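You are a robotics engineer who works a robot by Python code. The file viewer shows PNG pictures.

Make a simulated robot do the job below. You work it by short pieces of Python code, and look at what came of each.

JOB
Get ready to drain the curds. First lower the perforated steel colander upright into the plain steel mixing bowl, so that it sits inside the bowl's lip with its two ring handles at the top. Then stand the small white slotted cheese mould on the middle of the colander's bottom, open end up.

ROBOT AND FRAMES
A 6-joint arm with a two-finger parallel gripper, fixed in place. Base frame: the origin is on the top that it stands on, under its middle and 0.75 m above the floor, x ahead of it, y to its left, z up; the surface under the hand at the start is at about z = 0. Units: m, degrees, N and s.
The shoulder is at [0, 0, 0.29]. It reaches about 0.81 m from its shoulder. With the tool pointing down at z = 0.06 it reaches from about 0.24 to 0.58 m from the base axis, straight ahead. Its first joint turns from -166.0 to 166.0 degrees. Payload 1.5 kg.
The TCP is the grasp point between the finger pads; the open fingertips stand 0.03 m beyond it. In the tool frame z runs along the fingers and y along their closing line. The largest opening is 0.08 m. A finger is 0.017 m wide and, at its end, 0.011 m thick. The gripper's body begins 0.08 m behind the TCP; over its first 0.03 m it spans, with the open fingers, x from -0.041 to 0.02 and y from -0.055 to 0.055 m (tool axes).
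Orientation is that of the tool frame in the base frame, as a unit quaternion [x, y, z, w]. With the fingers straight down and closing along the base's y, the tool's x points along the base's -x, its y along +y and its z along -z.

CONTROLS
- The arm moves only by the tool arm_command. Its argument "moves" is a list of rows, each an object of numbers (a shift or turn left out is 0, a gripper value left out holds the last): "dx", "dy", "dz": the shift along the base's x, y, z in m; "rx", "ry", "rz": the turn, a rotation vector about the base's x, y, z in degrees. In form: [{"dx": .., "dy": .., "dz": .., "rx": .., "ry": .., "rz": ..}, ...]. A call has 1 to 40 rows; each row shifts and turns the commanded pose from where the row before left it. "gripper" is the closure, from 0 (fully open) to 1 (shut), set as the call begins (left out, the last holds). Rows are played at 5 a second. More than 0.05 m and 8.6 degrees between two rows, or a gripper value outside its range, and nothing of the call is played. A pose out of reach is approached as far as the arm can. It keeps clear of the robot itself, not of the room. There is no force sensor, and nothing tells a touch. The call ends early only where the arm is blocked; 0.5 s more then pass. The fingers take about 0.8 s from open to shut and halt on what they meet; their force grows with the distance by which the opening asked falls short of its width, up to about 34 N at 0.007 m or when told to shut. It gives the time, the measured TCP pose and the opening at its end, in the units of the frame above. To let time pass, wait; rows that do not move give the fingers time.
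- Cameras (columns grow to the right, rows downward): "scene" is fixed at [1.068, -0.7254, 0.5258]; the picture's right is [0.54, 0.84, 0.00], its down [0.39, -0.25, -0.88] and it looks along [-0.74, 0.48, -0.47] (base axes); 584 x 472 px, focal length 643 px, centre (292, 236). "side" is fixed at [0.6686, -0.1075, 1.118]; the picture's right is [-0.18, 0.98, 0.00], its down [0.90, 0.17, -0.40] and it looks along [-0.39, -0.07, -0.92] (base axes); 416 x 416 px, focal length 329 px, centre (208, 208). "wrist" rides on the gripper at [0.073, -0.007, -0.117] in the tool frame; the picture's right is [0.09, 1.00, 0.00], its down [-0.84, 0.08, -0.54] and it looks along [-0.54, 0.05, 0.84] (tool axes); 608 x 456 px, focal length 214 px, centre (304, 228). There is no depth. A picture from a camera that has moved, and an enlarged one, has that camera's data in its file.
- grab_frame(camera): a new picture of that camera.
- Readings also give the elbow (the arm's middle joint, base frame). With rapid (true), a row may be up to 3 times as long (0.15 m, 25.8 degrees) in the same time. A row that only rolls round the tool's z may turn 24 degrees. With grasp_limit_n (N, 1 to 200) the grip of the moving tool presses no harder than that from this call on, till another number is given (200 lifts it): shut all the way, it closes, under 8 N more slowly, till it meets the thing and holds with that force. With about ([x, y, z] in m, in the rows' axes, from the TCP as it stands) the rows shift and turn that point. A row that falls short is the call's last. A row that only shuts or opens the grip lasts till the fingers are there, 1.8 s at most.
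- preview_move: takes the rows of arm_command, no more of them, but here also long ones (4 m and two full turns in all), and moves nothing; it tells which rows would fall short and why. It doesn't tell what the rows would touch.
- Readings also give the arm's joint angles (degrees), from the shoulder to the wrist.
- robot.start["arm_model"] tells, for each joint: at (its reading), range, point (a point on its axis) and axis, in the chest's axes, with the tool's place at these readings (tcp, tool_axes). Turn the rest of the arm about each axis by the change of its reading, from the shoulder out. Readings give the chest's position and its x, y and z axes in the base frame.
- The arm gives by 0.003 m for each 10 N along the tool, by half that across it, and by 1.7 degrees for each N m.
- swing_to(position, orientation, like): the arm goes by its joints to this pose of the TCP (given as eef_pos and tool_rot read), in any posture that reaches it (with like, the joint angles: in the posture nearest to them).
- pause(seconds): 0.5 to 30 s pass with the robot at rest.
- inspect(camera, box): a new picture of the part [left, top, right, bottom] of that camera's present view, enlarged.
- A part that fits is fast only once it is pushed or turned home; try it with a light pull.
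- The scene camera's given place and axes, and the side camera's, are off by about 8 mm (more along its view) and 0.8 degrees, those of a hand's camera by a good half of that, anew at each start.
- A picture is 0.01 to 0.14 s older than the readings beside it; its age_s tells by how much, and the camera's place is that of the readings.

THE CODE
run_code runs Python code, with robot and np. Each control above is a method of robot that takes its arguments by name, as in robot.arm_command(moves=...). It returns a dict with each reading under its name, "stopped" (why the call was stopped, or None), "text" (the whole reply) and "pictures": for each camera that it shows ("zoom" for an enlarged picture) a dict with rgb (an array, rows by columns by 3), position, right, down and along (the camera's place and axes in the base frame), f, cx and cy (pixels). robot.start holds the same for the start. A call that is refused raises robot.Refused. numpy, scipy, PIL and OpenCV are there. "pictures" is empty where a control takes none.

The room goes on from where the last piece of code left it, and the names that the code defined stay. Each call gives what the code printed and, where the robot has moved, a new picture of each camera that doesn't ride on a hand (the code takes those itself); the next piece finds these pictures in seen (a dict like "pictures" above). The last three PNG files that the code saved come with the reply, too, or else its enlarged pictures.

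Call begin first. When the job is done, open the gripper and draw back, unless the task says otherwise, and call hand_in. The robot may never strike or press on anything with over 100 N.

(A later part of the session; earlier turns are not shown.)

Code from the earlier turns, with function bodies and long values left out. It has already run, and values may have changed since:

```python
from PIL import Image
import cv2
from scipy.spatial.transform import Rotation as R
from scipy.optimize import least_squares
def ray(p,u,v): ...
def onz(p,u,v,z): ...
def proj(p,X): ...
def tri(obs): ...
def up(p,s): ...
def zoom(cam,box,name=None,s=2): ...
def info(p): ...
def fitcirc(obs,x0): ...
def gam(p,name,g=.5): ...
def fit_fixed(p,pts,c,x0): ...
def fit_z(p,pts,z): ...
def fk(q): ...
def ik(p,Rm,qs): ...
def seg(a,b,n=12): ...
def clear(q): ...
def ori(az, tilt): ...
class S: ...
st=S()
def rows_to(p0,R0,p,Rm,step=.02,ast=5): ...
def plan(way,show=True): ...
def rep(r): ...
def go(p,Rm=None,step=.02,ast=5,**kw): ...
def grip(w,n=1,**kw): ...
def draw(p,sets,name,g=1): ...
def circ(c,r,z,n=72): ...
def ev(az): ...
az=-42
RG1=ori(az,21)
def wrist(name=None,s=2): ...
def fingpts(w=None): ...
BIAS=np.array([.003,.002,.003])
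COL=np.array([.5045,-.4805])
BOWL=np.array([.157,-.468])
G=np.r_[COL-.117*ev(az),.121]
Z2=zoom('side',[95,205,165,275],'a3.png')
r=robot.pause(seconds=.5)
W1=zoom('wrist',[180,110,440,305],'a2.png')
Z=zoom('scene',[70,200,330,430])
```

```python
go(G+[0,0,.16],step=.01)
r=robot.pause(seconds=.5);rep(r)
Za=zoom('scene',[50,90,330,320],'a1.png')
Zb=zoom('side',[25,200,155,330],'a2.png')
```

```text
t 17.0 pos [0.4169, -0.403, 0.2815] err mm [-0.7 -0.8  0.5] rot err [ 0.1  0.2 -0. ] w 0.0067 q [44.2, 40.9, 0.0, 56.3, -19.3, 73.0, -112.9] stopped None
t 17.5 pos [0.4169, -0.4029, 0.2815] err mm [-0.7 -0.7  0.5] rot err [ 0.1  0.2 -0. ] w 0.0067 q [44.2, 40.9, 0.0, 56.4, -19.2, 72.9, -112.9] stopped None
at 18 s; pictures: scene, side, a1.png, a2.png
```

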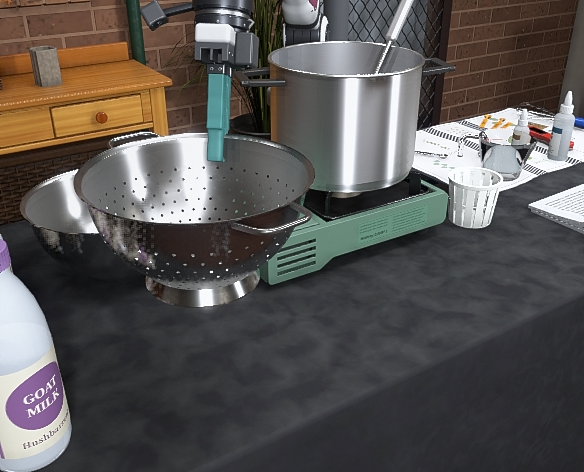

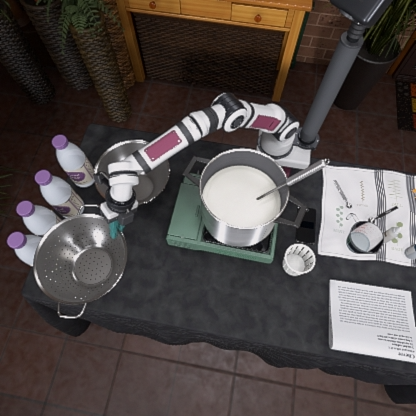

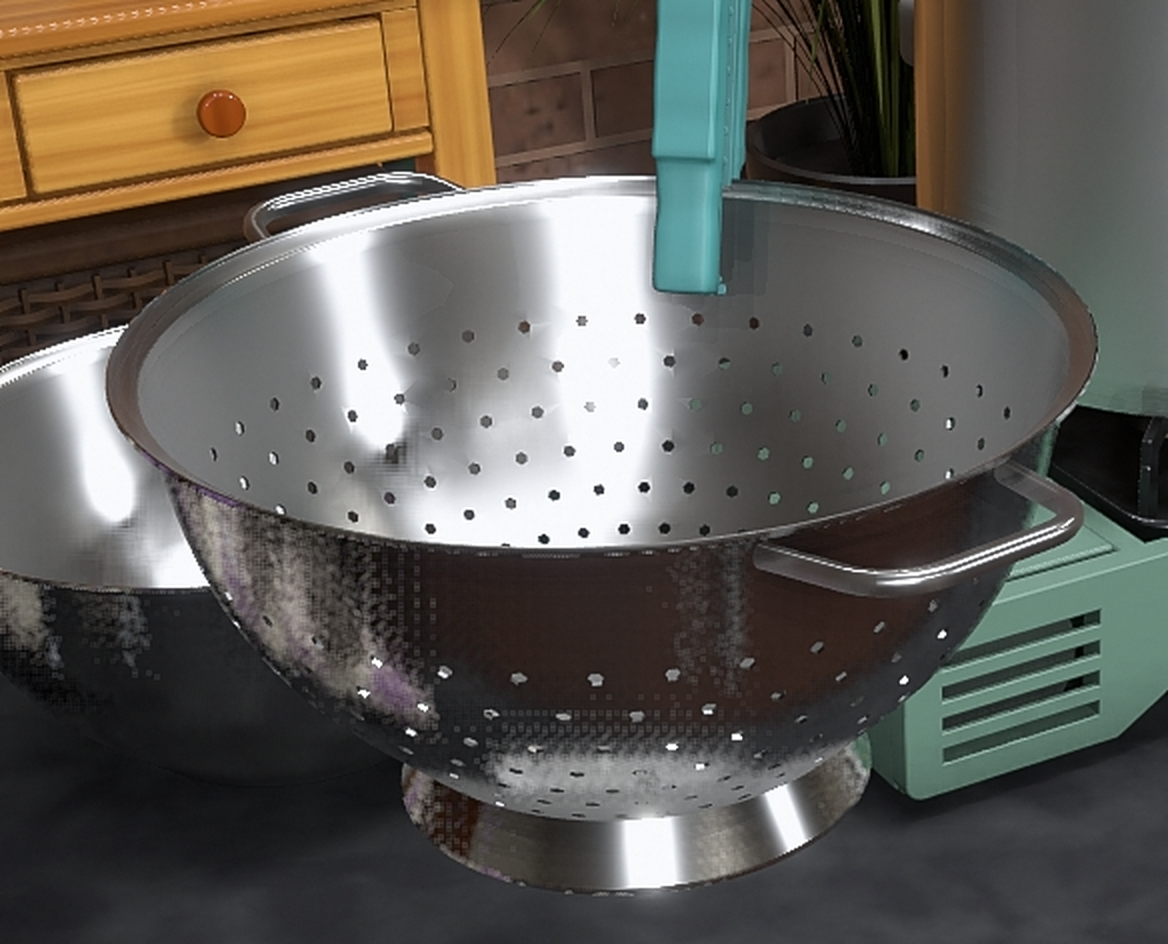

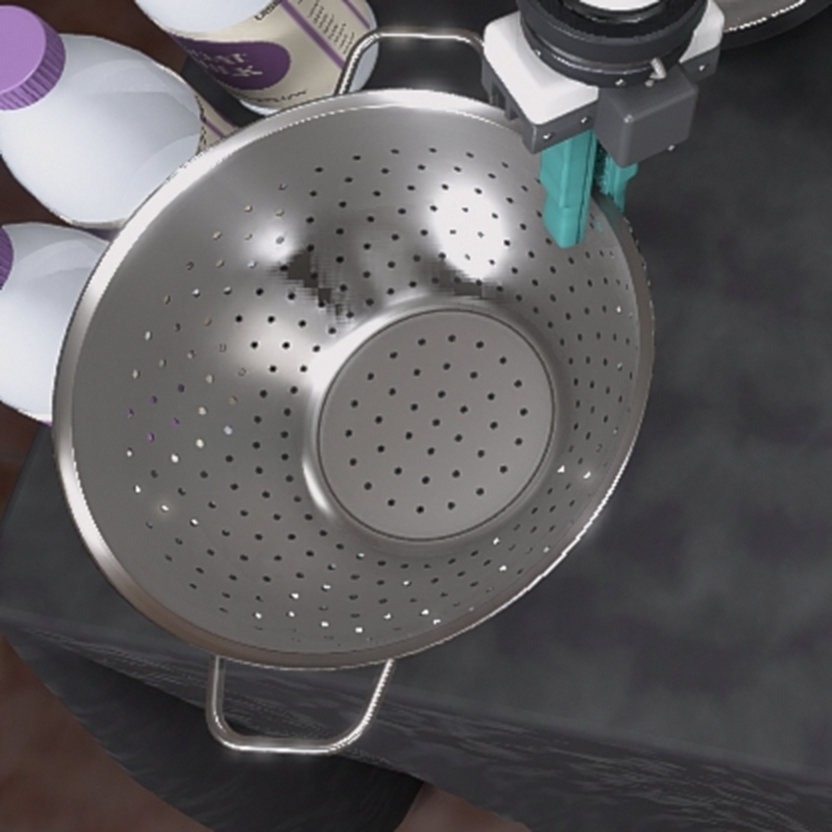

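```python
from scipy.spatial import cKDTree
def ring(c,n,r,dz=0,N=3000):
    n=n/np.linalg.norm(n);a=np.cross(n,[0,1,0]);a/=np.linalg.norm(a);b=np.cross(n,a)
    t=np.linspace(0,2*np.pi,N,endpoint=False)
    return c+dz*n+r*(np.outer(np.cos(t),a)+np.outer(np.sin(t),b))
def fitpose(obs,c0):
    def res(x):
        out=[];n=np.array([x[3],x[4],1.])
        for p,pts,r,dz in obs:
            U=proj(p,ring(x[:3],n,r,dz));pts=np.array(pts,float);_,i=cKDTree(U).query(pts)
            t=U[(i+1)%len(U)]-U[i-1];t/=np.linalg.norm(t,axis=1)[:,None];q=pts-U[i]
            out+=list((q[:,0]*t[:,1]-q[:,1]*t[:,0])/p['f']*np.linalg.norm(x[:3]-p['position'])*1000)
        return out
    s=least_squares(res,np.r_[c0,0,0],diff_step=None,x_scale=[.01,.01,.01,.1,.1]);n=np.array([s.x[3],s.x[4],1.])
    print('c',np.round(s.x[:3],4),'lean deg x,y',np.round(np.degrees(s.x[3:]),1),'res',np.round(s.fun,1))
    return s.x[:3],n/np.linalg.norm(n)
ra=[(620,176),(450,192),(250,244),(140,315),(106,390),(135,455),(250,513),(400,545),(550,555),(750,540),(950,485),(1060,420),(1098,345),(1050,268),(920,208),(800,185)]
fa=[(402,790),(440,848),(520,883),(620,893),(750,874),(840,826),(871,775)]
rb=[(400,88),(280,111),(180,168),(95,270),(53,400),(70,505),(130,602),(220,657),(310,669),(420,649),(530,587),(610,492),(654,350),(640,250),(480,101)]
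c,n=fitpose([(Za,ra,.1203,0),(Za,fa,.063,-.1233),(Zb,rb,.1203,0)],[.508,-.475,.28])
c_t=st.mR.T@(c+BIAS-st.mp);n_t=st.mR.T@n;print(c_t,n_t)
def place_pose(yaw,centre):
    ax_=np.cross(n,[0,0,1.]);Rl=R.from_rotvec(ax_).as_matrix()
    Rm=R.from_euler('z',yaw,degrees=True).as_matrix()@Rl@Rhold
    return np.array(centre)-Rm@c_t,Rm
Rhold=st.mR.copy()
for yaw in(-10,-14,-18):
    print(yaw);plan([place_pose(yaw,np.r_[BOWL,z]) for z in(.285,.2,.16,.128)])
```

```text
c [ 0.5072 -0.476   0.2794] lean deg x,y [0.4 0.7] res [-0.1  0.1 -0.3  0.4  0.2 -1.4 -0.4  0.  -0.   0.1  0.8  0.9  1.2  0.7
  0.1  0.1  0.3  0.3  0.2  0.4 -0.  -0.1  0.5 -0.6 -0.2 -0.6 -0.  -0.7
  1.  -0.4 -1.5 -0.7 -0.5 -1.  -0.7 -0.8 -0.9 -0.2]
[-0.00970784 -0.10962089  0.04061932] [-0.01294011 -0.35256644 -0.93569731]
-10
[ 0.077 -0.382  0.284] [  85.    5.    0.  110.    0.   57. -147.] 0.0 [(0.05, 'upper', 'pot'), (0.111, 'body', 'hL')]
[ 0.077 -0.382  0.199] [  85.   12.    0.  120.   12.   38. -150.] 0.0 [(0.07, 'upper', 'pot'), (0.094, 'body', 'hL')]
[ 0.077 -0.382  0.159] [  85.   18.    0.  122.   21.   30. -155.] 0.0 [(0.069, 'upper', 'pot'), (0.095, 'wrist', 'hL')]
[ 0.077 -0.382  0.127] [  85.   22.    0.  124.   30.   23. -162.] 0.0 [(0.068, 'upper', 'pot'), (0.094, 'wrist', 'hL')]
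-14
[ 0.084 -0.376  0.284] [  83.    3.    0.  112.   -1.   55. -139.] 0.0 [(0.05, 'upper', 'pot'), (0.111, 'body', 'hL')]
[ 0.084 -0.376  0.199] [  83.   11.    0.  121.   10.   36. -142.] 0.0 [(0.07, 'upper', 'pot'), (0.08, 'body', 'hL')]
[ 0.084 -0.376  0.159] [  83.   17.    0.  124.   19.   27. -146.] 0.0 [(0.069, 'upper', 'pot'), (0.083, 'wrist', 'hL')]
[ 0.084 -0.376  0.127] [  83.   21.    0.  126.   30.   20. -154.] 0.0 [(0.068, 'upper', 'pot'), (0.082, 'wrist', 'hL')]
-18
[ 0.09  -0.372  0.284] [  81.    2.    0.  113.   -3.   54. -131.] 0.0 [(0.05, 'upper', 'pot'), (0.111, 'body', 'hL')]
[ 0.09  -0.372  0.199] [  81.   10.    0.  123.    8.   34. -133.] 0.0 [(0.066, 'body', 'hL'), (0.07, 'upper', 'pot')]
[ 0.09  -0.372  0.159] [  81.   16.    0.  126.   16.   24. -137.] 0.0 [(0.068, 'body', 'hL'), (0.07, 'upper', 'pot')]
[ 0.09  -0.372  0.127] [  81.   21.    0.  127.   27.   18. -145.] 0.0 [(0.068, 'upper', 'pot'), (0.071, 'wrist', 'hL')]
at 18 s; pictures: none, as the robot has not moved
```

```python
YAW=-11
p,Rp=place_pose(YAW,np.r_[BOWL,.285])
plan([(p,Rp)])
go(p,Rp,step=.012)
p,Rp=place_pose(YAW,np.r_[BOWL,.225])
go(p,Rp,step=.008)
r=robot.pause(seconds=.5);rep(r)
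cn=st.mp+st.mR@c_t-BIAS;nn=st.mR@n_t
Za=zoom('scene',[0,70,230,290]);draw(Za,[(ring(cn,nn,.1203,N=72),(255,0,0)),(circ(BOWL-BIAS[:2],.131,.119),(0,255,0))],'a1.png',.7)
Zb=zoom('side',[70,105,190,225]);draw(Zb,[(ring(cn,nn,.1203,N=72),(255,0,0)),(circ(BOWL-BIAS[:2],.131,.119),(0,255,0))],'a2.png',.7)
W=wrist('a3.png')
```

```text
[ 0.079 -0.38   0.284] [  85.    4.    0.  110.   -0.   57. -145.] 0.0 [(0.05, 'upper', 'pot'), (0.111, 'body', 'hL')]
t 23.8 pos [0.0792, -0.3774, 0.2848] err mm [0.2 3.  0.6] rot err [0.2 0.1 0. ] w 0.0067 q [84.6, 4.4, 0.0, 110.8, -0.1, 56.7, -145.0] stopped None
t 25.8 pos [0.0786, -0.3779, 0.2234] err mm [-0.4  2.5 -0.8] rot err [0.2 0.1 0. ] w 0.0067 q [84.7, 9.3, 0.0, 118.2, 7.9, 42.7, -146.3] stopped None
t 26.3 pos [0.0781, -0.3775, 0.2239] err mm [-0.9  2.9 -0.3] rot err [0.2 0.2 0.1] w 0.0067 q [84.8, 9.2, 0.0, 118.2, 7.8, 42.9, -146.4] stopped None
at 26 s; pictures: scene, side, a1.png, a2.png, a3.png
```

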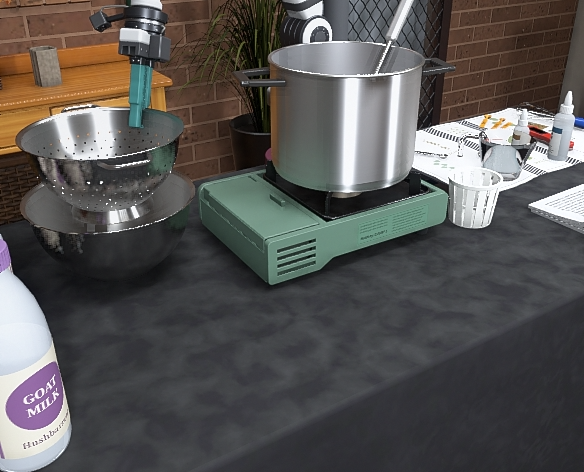

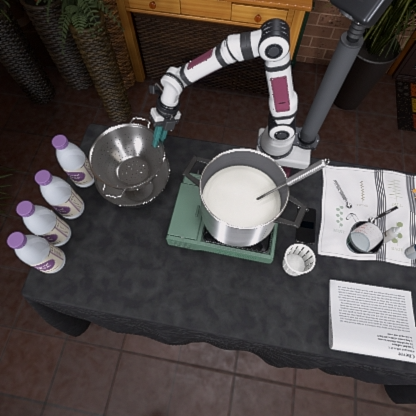

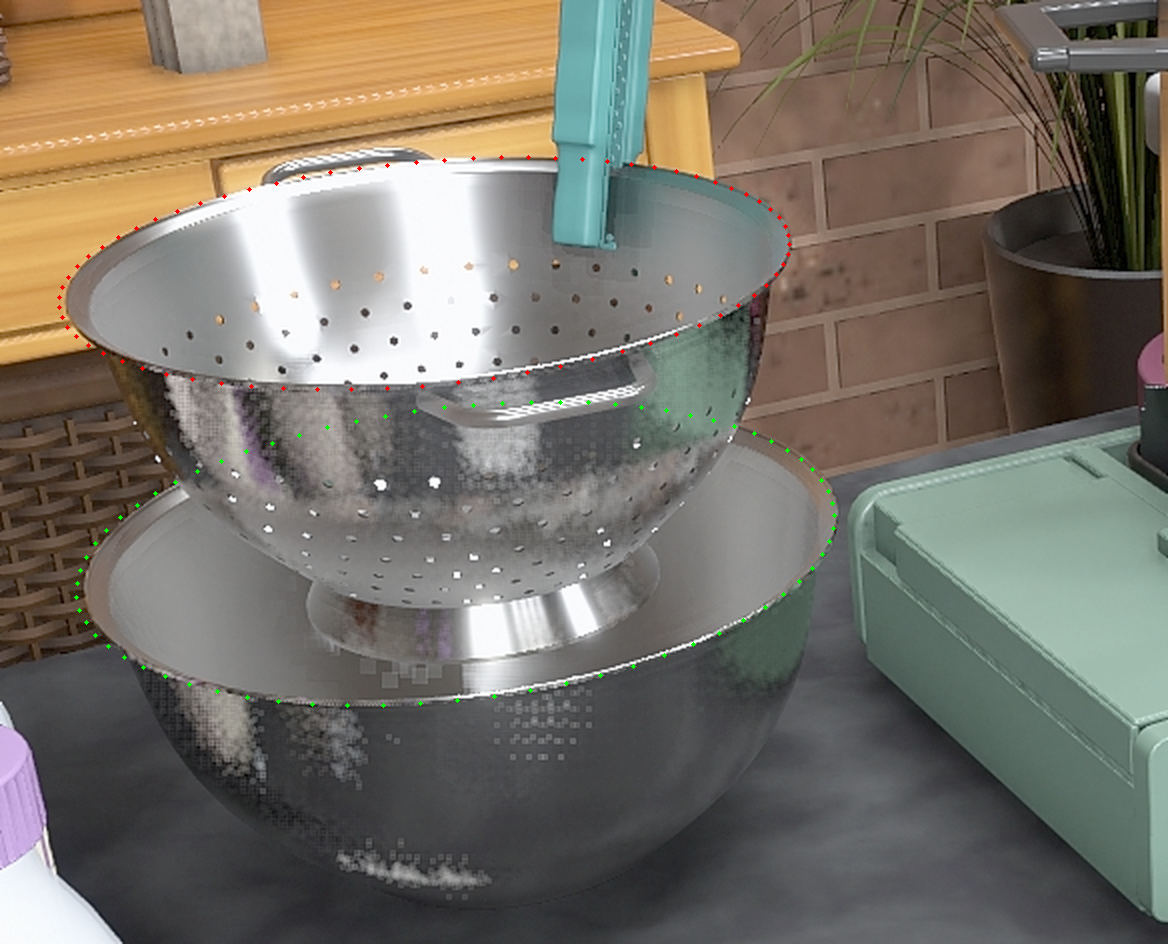

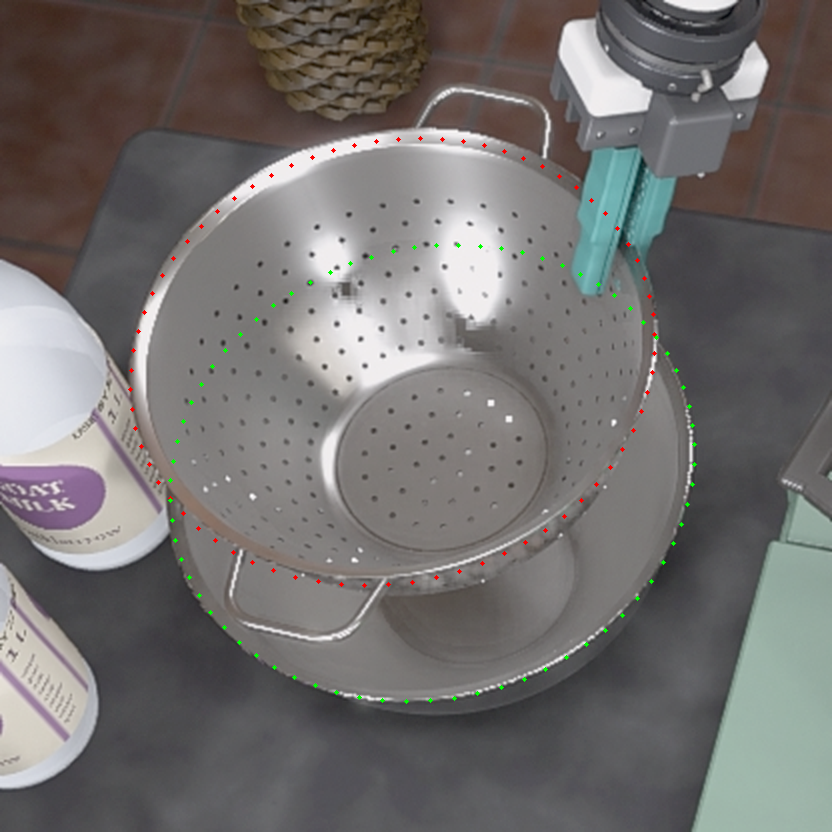

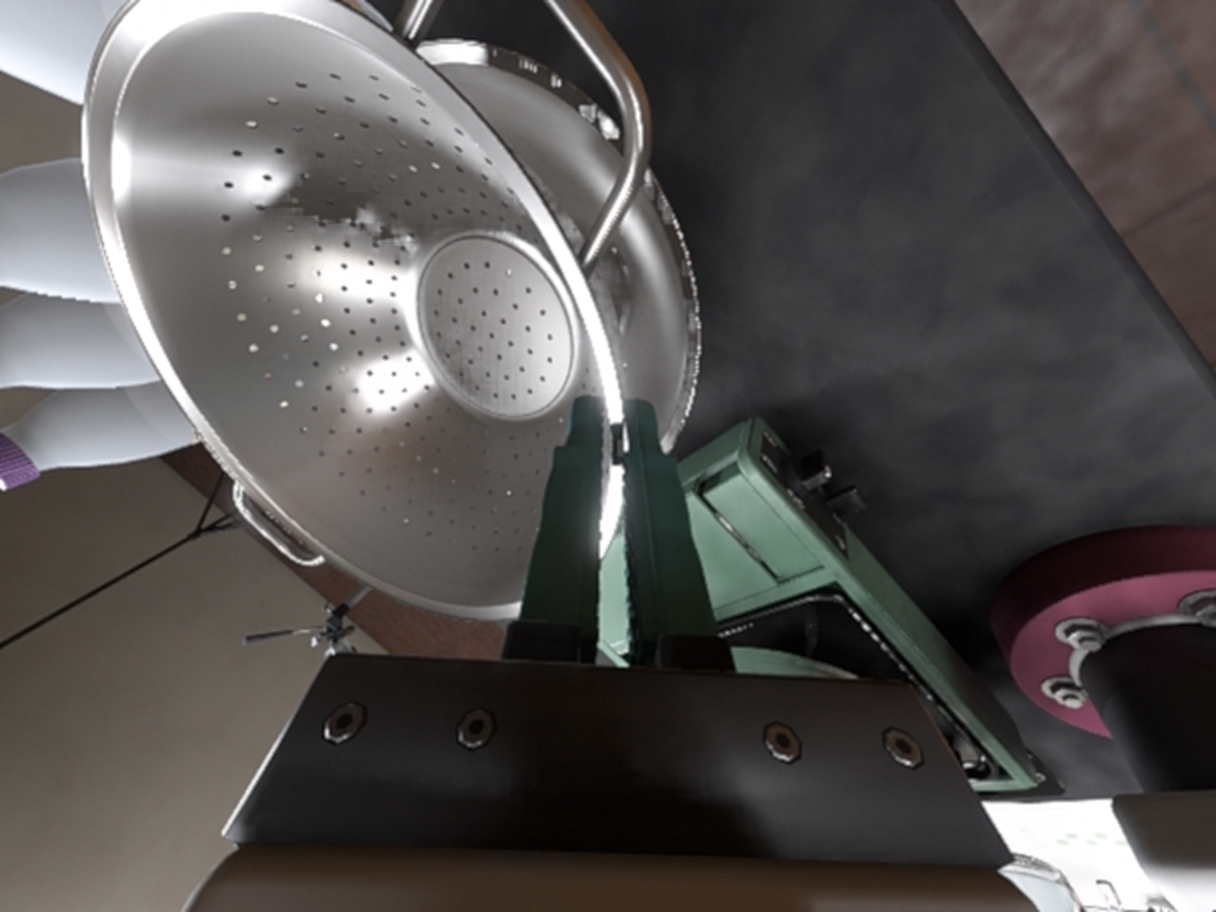

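```python
E=np.r_[ev(az+YAW),0]
corr=np.array([.002,-.002,0])
def pp(z,off=.005): return place_pose(YAW,np.r_[BOWL,z]+off*E+corr)[0]
go(pp(.155),Rp,step=.008)
r=robot.pause(seconds=.5);rep(r)
Za=zoom('scene',[0,115,220,295],'a1.png')
Zb=zoom('side',[75,115,185,225],'a2.png')
W=zoom('wrist',[200,80,440,260],'a3.png')
```

```text
t 28.6 pos [0.0843, -0.3854, 0.1536] err mm [ 0.3  1.  -0.6] rot err [0.2 0.2 0.1] w 0.0067 q [84.0, 19.2, 0.0, 121.9, 20.8, 28.0, -152.0] stopped None
t 29.1 pos [0.0844, -0.3855, 0.1538] err mm [ 0.4  0.9 -0.4] rot err [0.2 0.2 0.1] w 0.0067 q [84.0, 19.1, 0.0, 121.9, 20.8, 28.0, -152.0] stopped None
at 29 s; pictures: scene, side, a1.png, a2.png, a3.png
```

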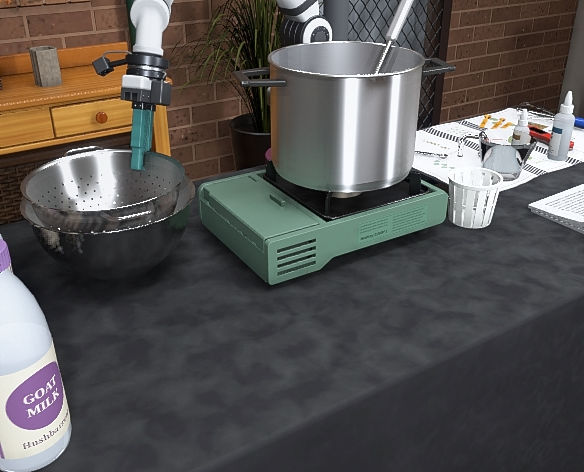

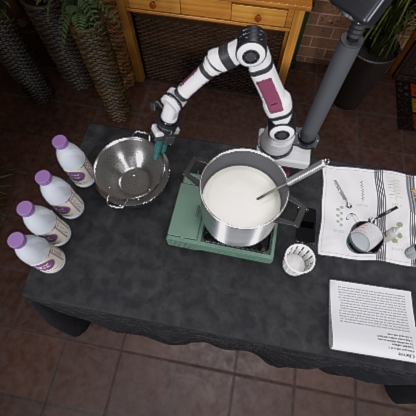

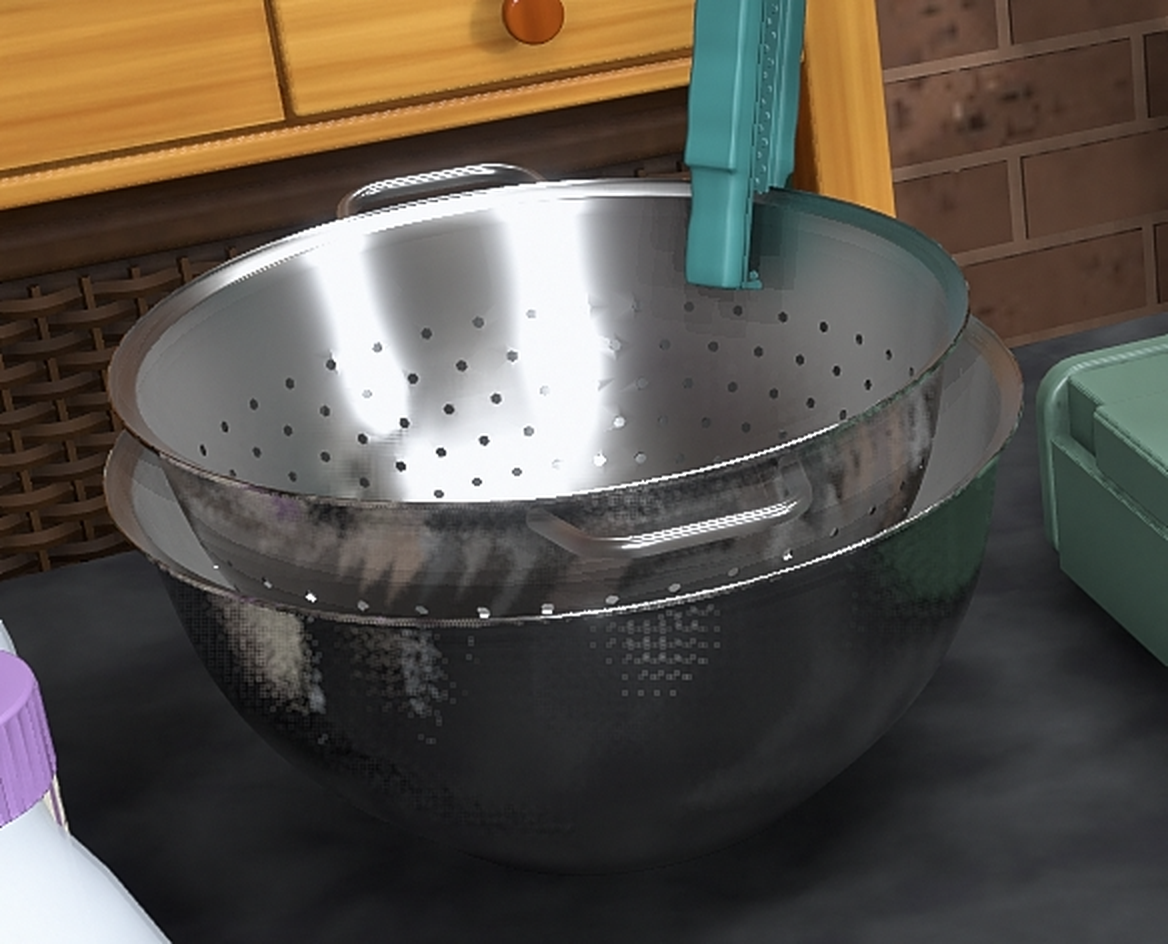

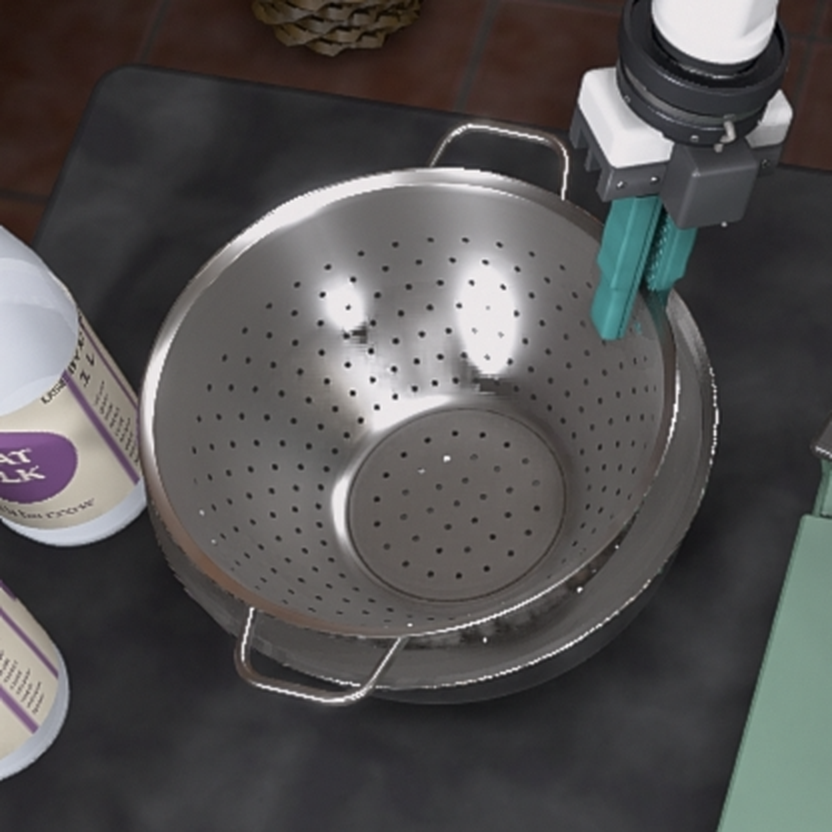

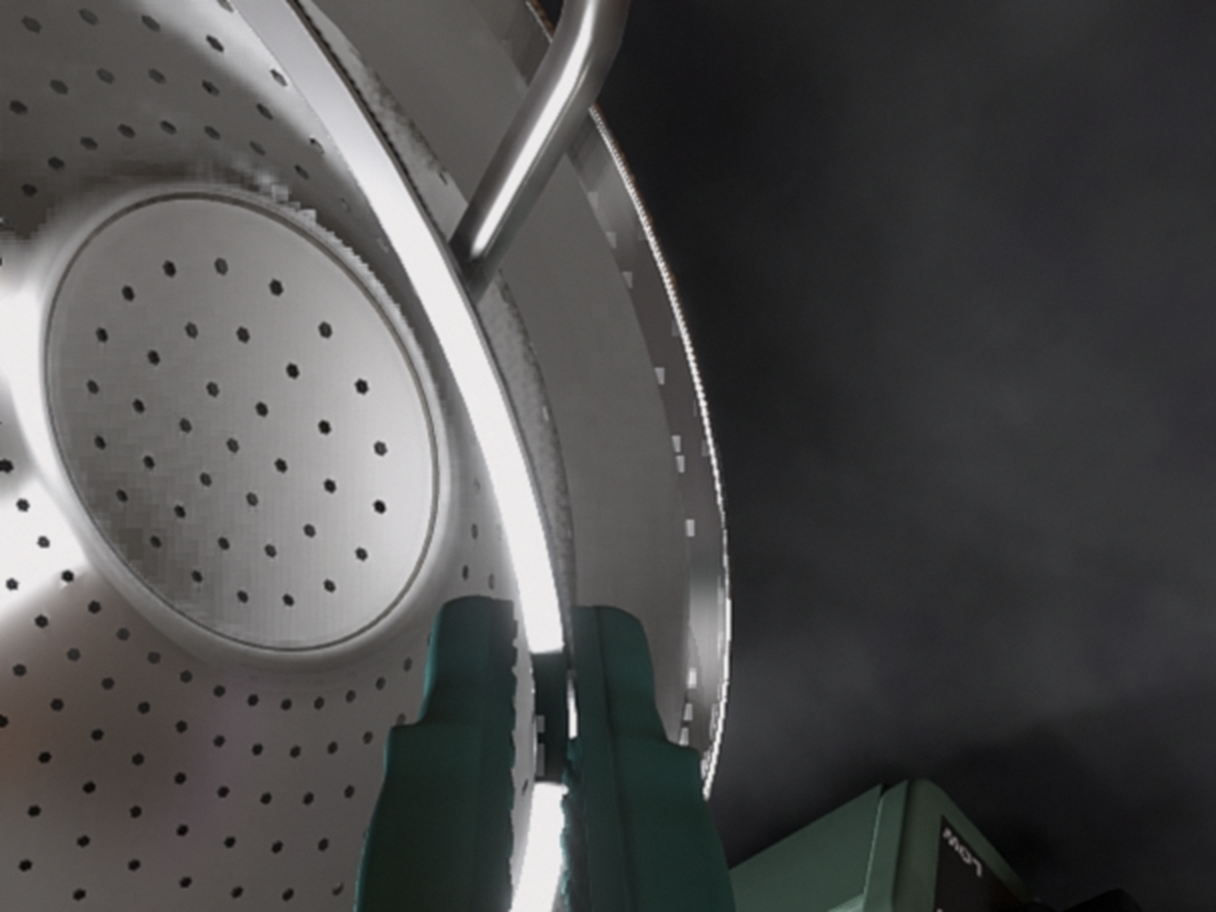

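```python
ra=[(620,179),(450,197),(280,241),(160,305),(108,380),(135,437),(230,483),(400,505),(600,488),(800,441),(930,371),(969,300),(930,243),(850,204)]
rb=[(440,167),(320,186),(230,243),(165,325),(139,420),(160,510),(220,587),(300,627),(380,637),(480,618),(580,563),(650,480),(679,380),(560,200)]
c1,n1=fitpose([(Za,ra,.1203,0),(Zb,rb,.1203,0)],[.157,-.47,.15])
ba=[(104,480),(125,535),(220,593),(350,618),(500,621),(700,591),(900,530),(1000,455),(1023,400),(1000,345)]
bb=[(718,420),(705,350),(700,500),(650,580),(560,650),(480,679),(400,689),(190,590),(160,540)]
c2,n2=fitpose([(Za,ba,.1305,0),(Zb,bb,.1305,0)],[.157,-.47,.12])
print(c1-c2,(c1-c2)@E)
def gray(p): return cv2.cvtColor(p['rgb'],cv2.COLOR_RGB2GRAY)
Wref=W
HP=np.float32([[169,268],[221,266],[276,287],[325,329],[362,386],[380,448],[380,507],[361,553],[329,586],[288,600],[101,334],[100,441],[180,778],[89,787],[238,892]])
def holeshift():
    p=zoom('wrist',[200,80,440,260])
    q,s,_=cv2.calcOpticalFlowPyrLK(gray(Wref),gray(p),HP.reshape(-1,1,2),None,winSize=(31,31),maxLevel=3)
    d=q.reshape(-1,2)-HP;print('  hole shift',np.round(np.median(d[:12],0),1),np.round(np.median(d[12:],0),1));return p,np.linalg.norm(np.median(d[:12],0))
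for z in(.145,.139,.135,.132):
    go(pp(z),Rp,step=.004);robot.pause(seconds=.5)
    p,d=holeshift()
    if d>2.5: break
Image.fromarray(p['rgb']).save('a3.png')
Za=zoom('scene',[0,115,220,295],'a1.png')
```

```text
c [ 0.1547 -0.4741  0.1504] lean deg x,y [-0.  -0.1] res [ 0.1  0.8  1.1  2.4  3.2  1.6  0.1 -0.4  0.5 -0.8 -1.8 -1.8  0.2 -0.1
 -1.9 -2.9 -1.1 -0.5 -0.7  0.3 -1.1 -1.1 -0.2  1.7  2.3  2.   0.1  0.5]
c [ 0.1554 -0.4697  0.1202] lean deg x,y [-0.1  0.1] res [ 2.3  1.5 -0.2 -0.2 -0.2  0.8 -1.5 -1.5 -0.9  0.5  0.2  0.8  1.4  1.6
  1.2  1.2  0.4  0.2 -0.7]
[-0.00069604 -0.00441357  0.03021402] 0.003105947447555438
t 29.9 pos [0.0837, -0.3845, 0.1443] err mm [-0.3  1.9  0.1] rot err [0.1 0.  0.2] w 0.0067 q [84.0, 20.6, 0.0, 122.4, 23.6, 25.9, -154.1] stopped None
  hole shift [-0.1  0. ] [-0.1 -0. ]
t 31.1 pos [0.0843, -0.3852, 0.1394] err mm [0.3 1.2 1.2] rot err [0.1 0.1 0.1] w 0.0067 q [84.0, 21.2, 0.0, 122.8, 25.4, 24.8, -155.4] stopped None
  hole shift [-0.6  0.1] [-0.4  0.1]
t 32.1 pos [0.0838, -0.3847, 0.1384] err mm [-0.2  1.7  4.2] rot err [-0.2 -0.1  0.1] w 0.0067 q [84.1, 21.2, 0.0, 123.0, 26.5, 24.5, -156.4] stopped None
  hole shift [-1.8  0.2] [-1.3  0.5]
t 33.1 pos [0.0835, -0.3842, 0.1376] err mm [-0.5  2.2  6.4] rot err [-0.4 -0.4  0.2] w 0.0066 q [84.3, 21.2, 0.0, 123.6, 28.1, 23.8, -157.9] stopped None
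  hole shift [-4.4  0.2] [-3.1  1.5]
at 34 s; pictures: scene, side, a3.png, a1.png
```

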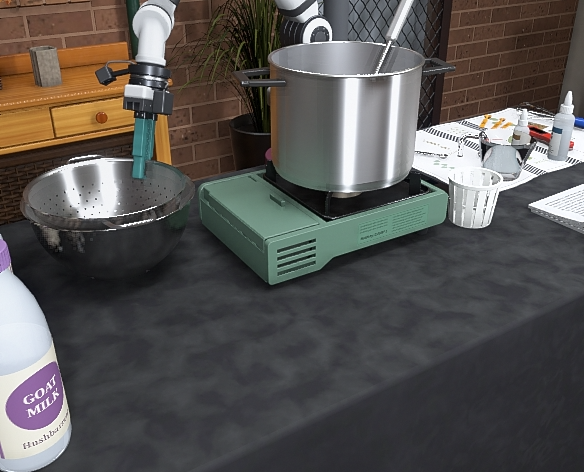

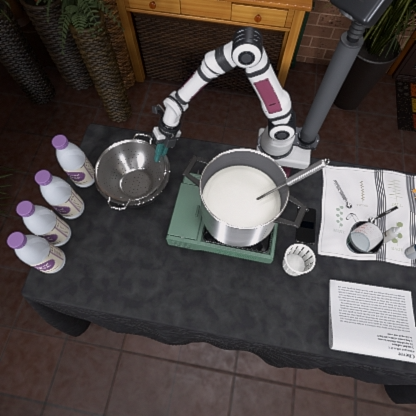

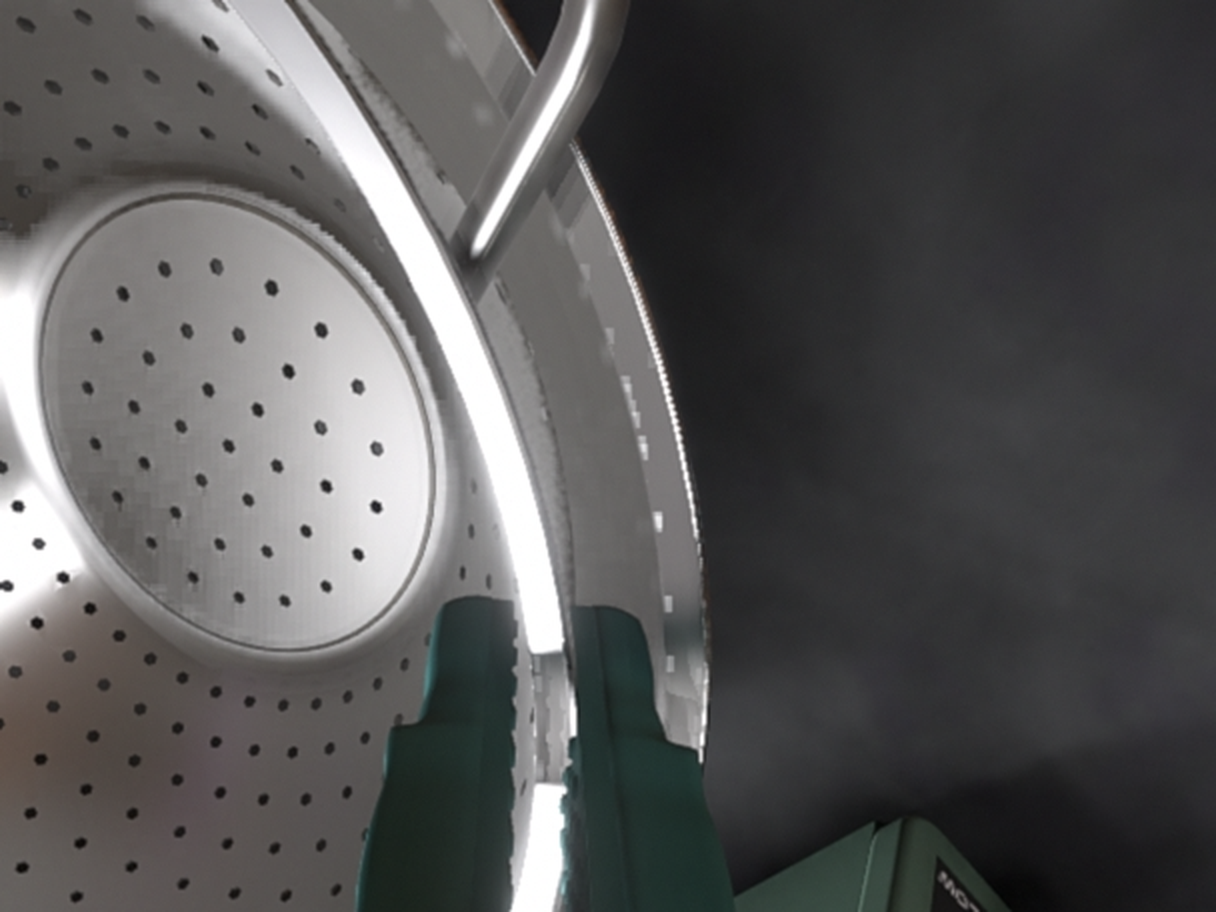

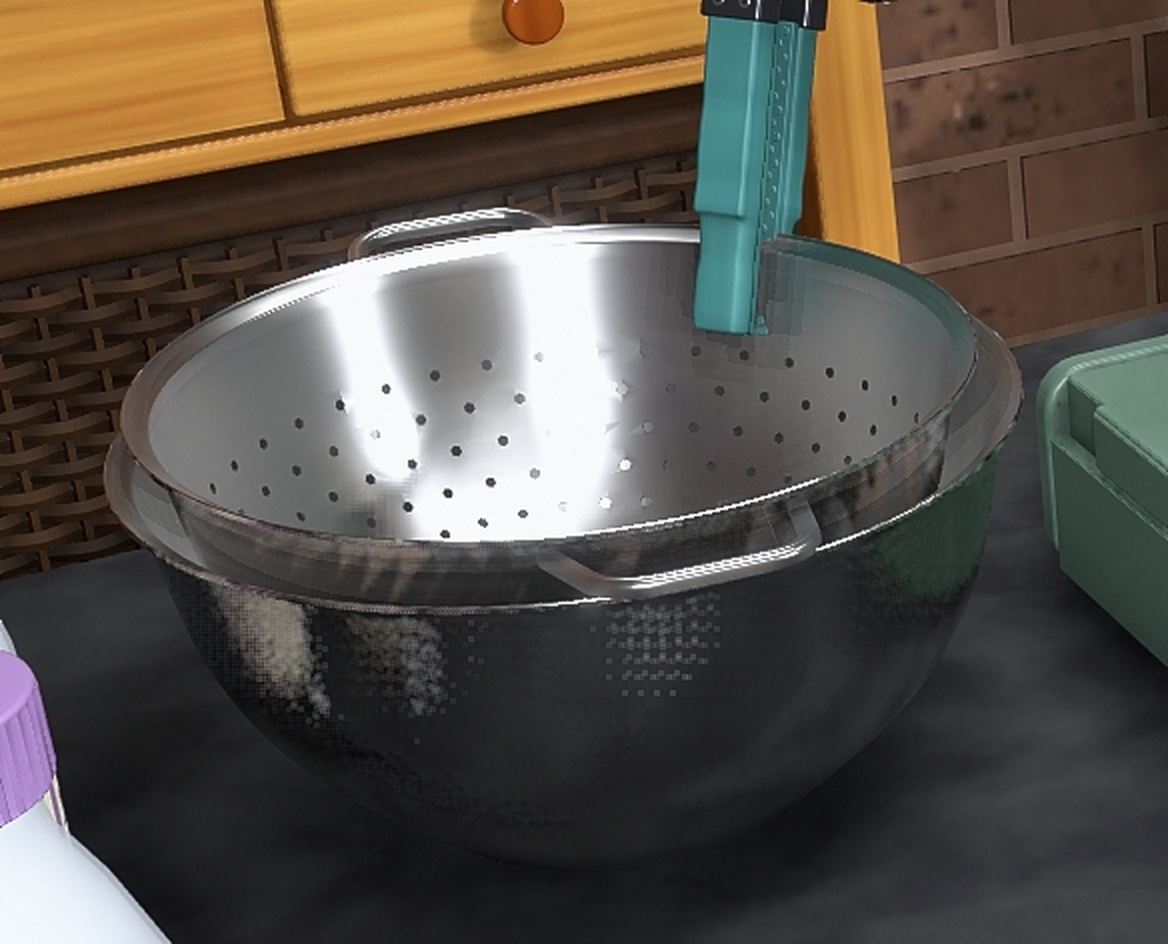

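```python
go(pp(.143),Rp,step=.004);r=robot.pause(seconds=.5);rep(r)
p,d=holeshift()
Za=zoom('scene',[0,115,220,295],'a1.png')
Zb=zoom('side',[75,115,185,225],'a2.png')
W=zoom('wrist',[270,170,390,260]);gam(W,'a3.png',.7)
```

```text
t 34.7 pos [0.0842, -0.3855, 0.1422] err mm [ 0.2  0.9 -0. ] rot err [ 0.1 -0.1  0.1] w 0.0067 q [84.0, 20.9, 0.0, 122.6, 24.2, 25.5, -154.5] stopped None
t 35.2 pos [0.0841, -0.3867, 0.1419] err mm [ 0.1 -0.3 -0.3] rot err [0.2 0.2 0.1] w 0.0067 q [84.0, 21.0, 0.0, 122.3, 24.0, 25.7, -154.3] stopped None
  hole shift [-0.9 -0.1] [-0.7  0. ]
at 35 s; pictures: scene, side, a1.png, a2.png, a3.png
```

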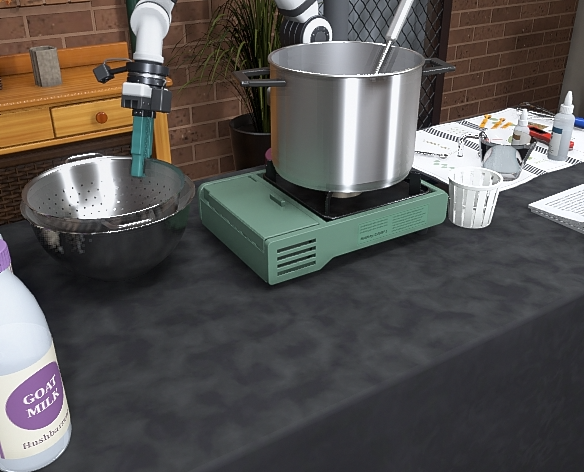

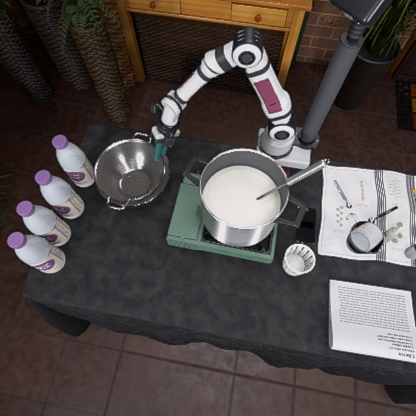

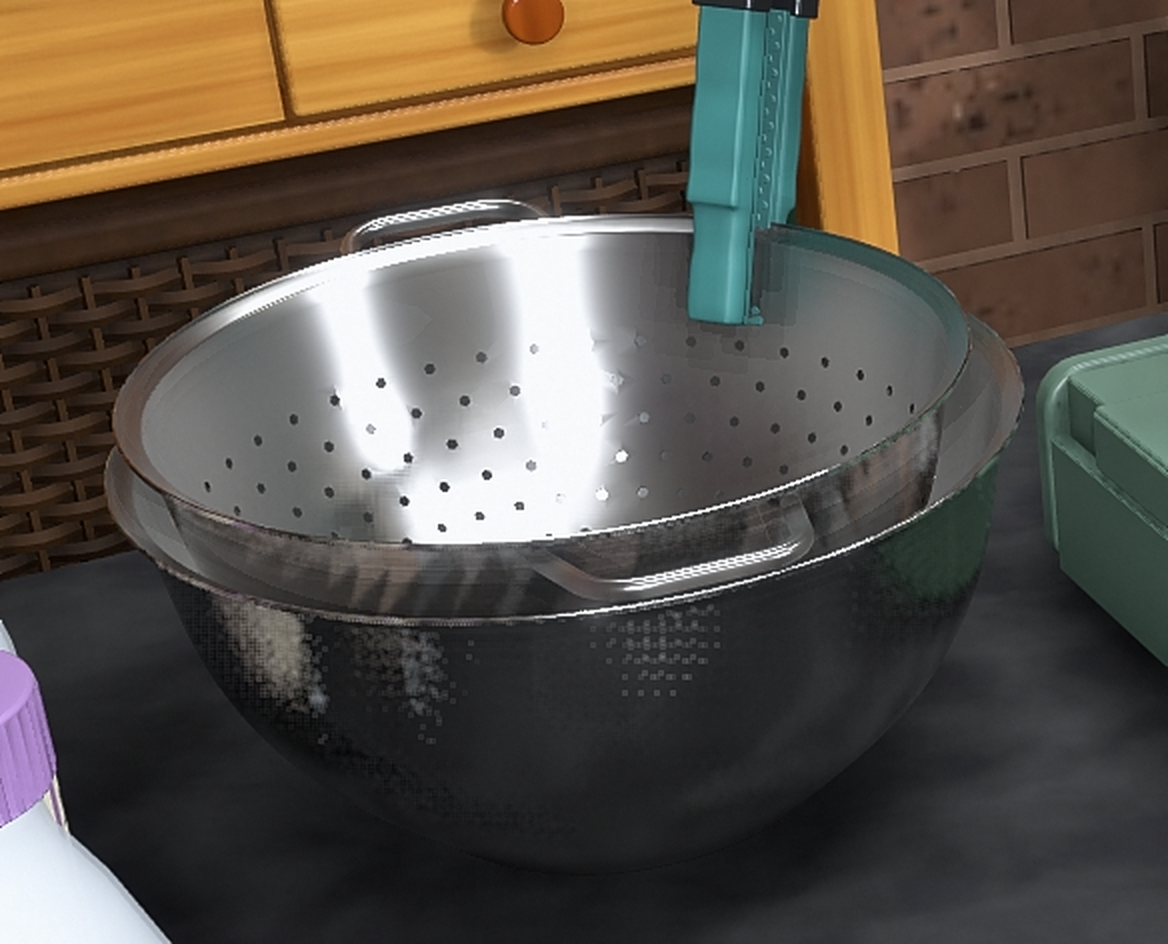

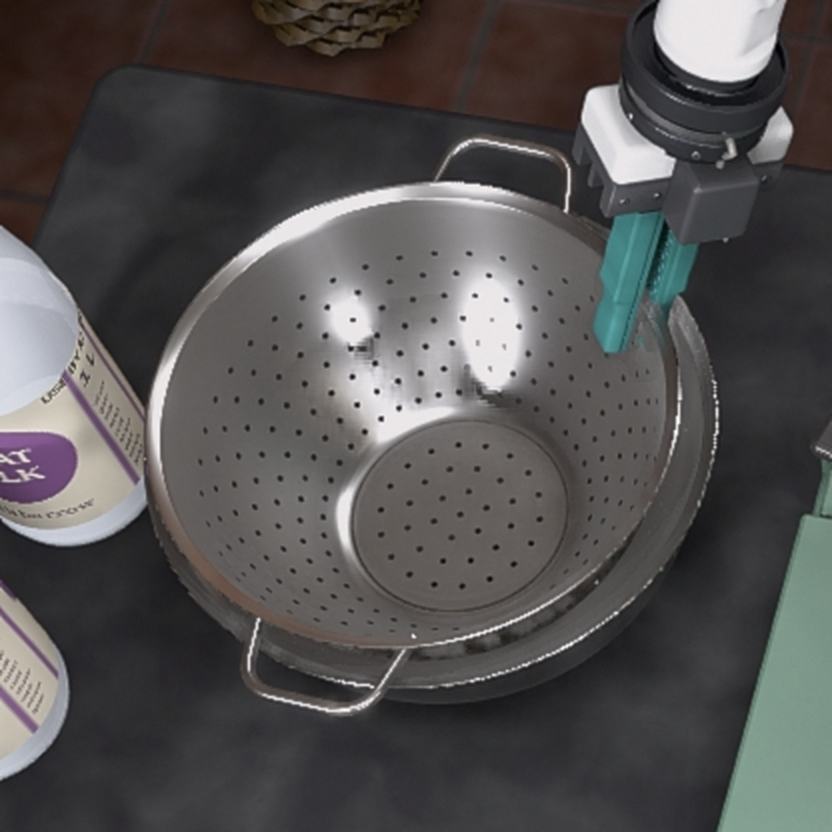

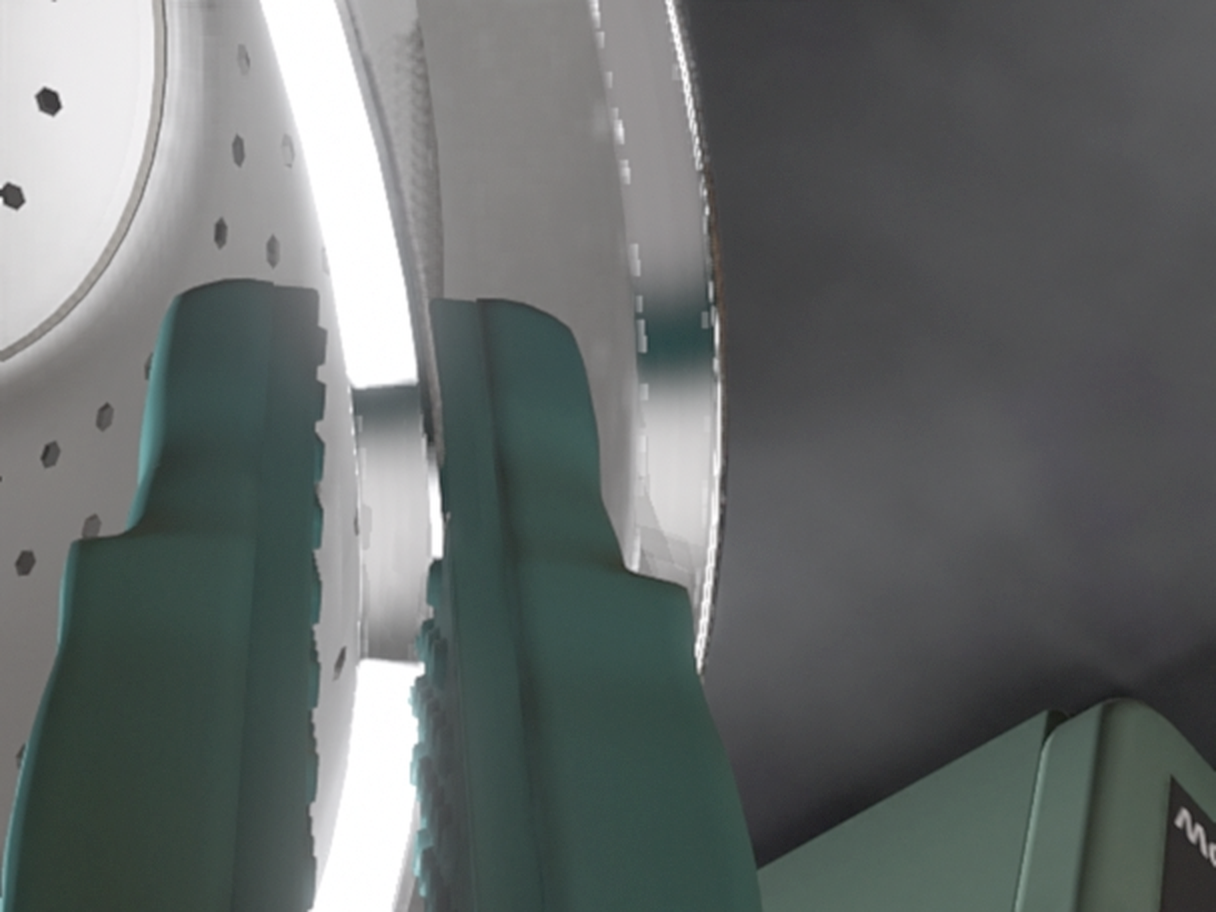

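```python
Wref,_=holeshift()
go(pp(.143,.008),Rp,step=.004);robot.pause(seconds=.5)
for z in(.141,.139,.137,.135,.133):
    go(pp(z,.008),Rp,step=.004);r=robot.pause(seconds=.5);rep(r)
    p,d=holeshift()
    if d>1.2 or st.mp[2]-st.p[2]>.0018: break
Za=zoom('scene',[0,115,220,295],'a1.png')
W=zoom('wrist',[270,170,390,260]);gam(W,'a3.png',.7)
```

```text
hole shift [-0.8 -0.1] [-0.7  0. ]
t 35.8 pos [0.0875, -0.3872, 0.1424] err mm [1.7 1.6 0.2] rot err [0.2 0.2 0.1] w 0.0067 q [83.6, 21.2, 0.0, 121.8, 23.4, 25.8, -153.5] stopped None
t 36.7 pos [0.0866, -0.3873, 0.1402] err mm [ 0.8  1.5 -0. ] rot err [ 0.  -0.1  0.2] w 0.0067 q [83.7, 21.3, 0.0, 122.0, 24.6, 25.3, -154.4] stopped None
t 37.2 pos [0.0866, -0.3872, 0.1402] err mm [ 0.8  1.6 -0. ] rot err [ 0.1 -0.1  0.1] w 0.0067 q [83.6, 21.3, 0.0, 122.0, 24.6, 25.3, -154.4] stopped None
  hole shift [-0.6  0.3] [0.1 0.6]
t 37.8 pos [0.0869, -0.3874, 0.1403] err mm [1.1 1.4 2.1] rot err [-0.3 -0.3  0.2] w 0.0067 q [83.9, 21.5, 0.0, 122.4, 26.5, 24.7, -156.2] stopped None
t 38.3 pos [0.0868, -0.3873, 0.1402] err mm [1.  1.5 2. ] rot err [-0.3 -0.3  0.2] w 0.0067 q [83.9, 21.5, 0.0, 122.5, 26.5, 24.7, -156.2] stopped None
  hole shift [-3.   0.2] [-1.7  1.1]
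at 38 s; pictures: scene, side, a1.png, a3.png
```

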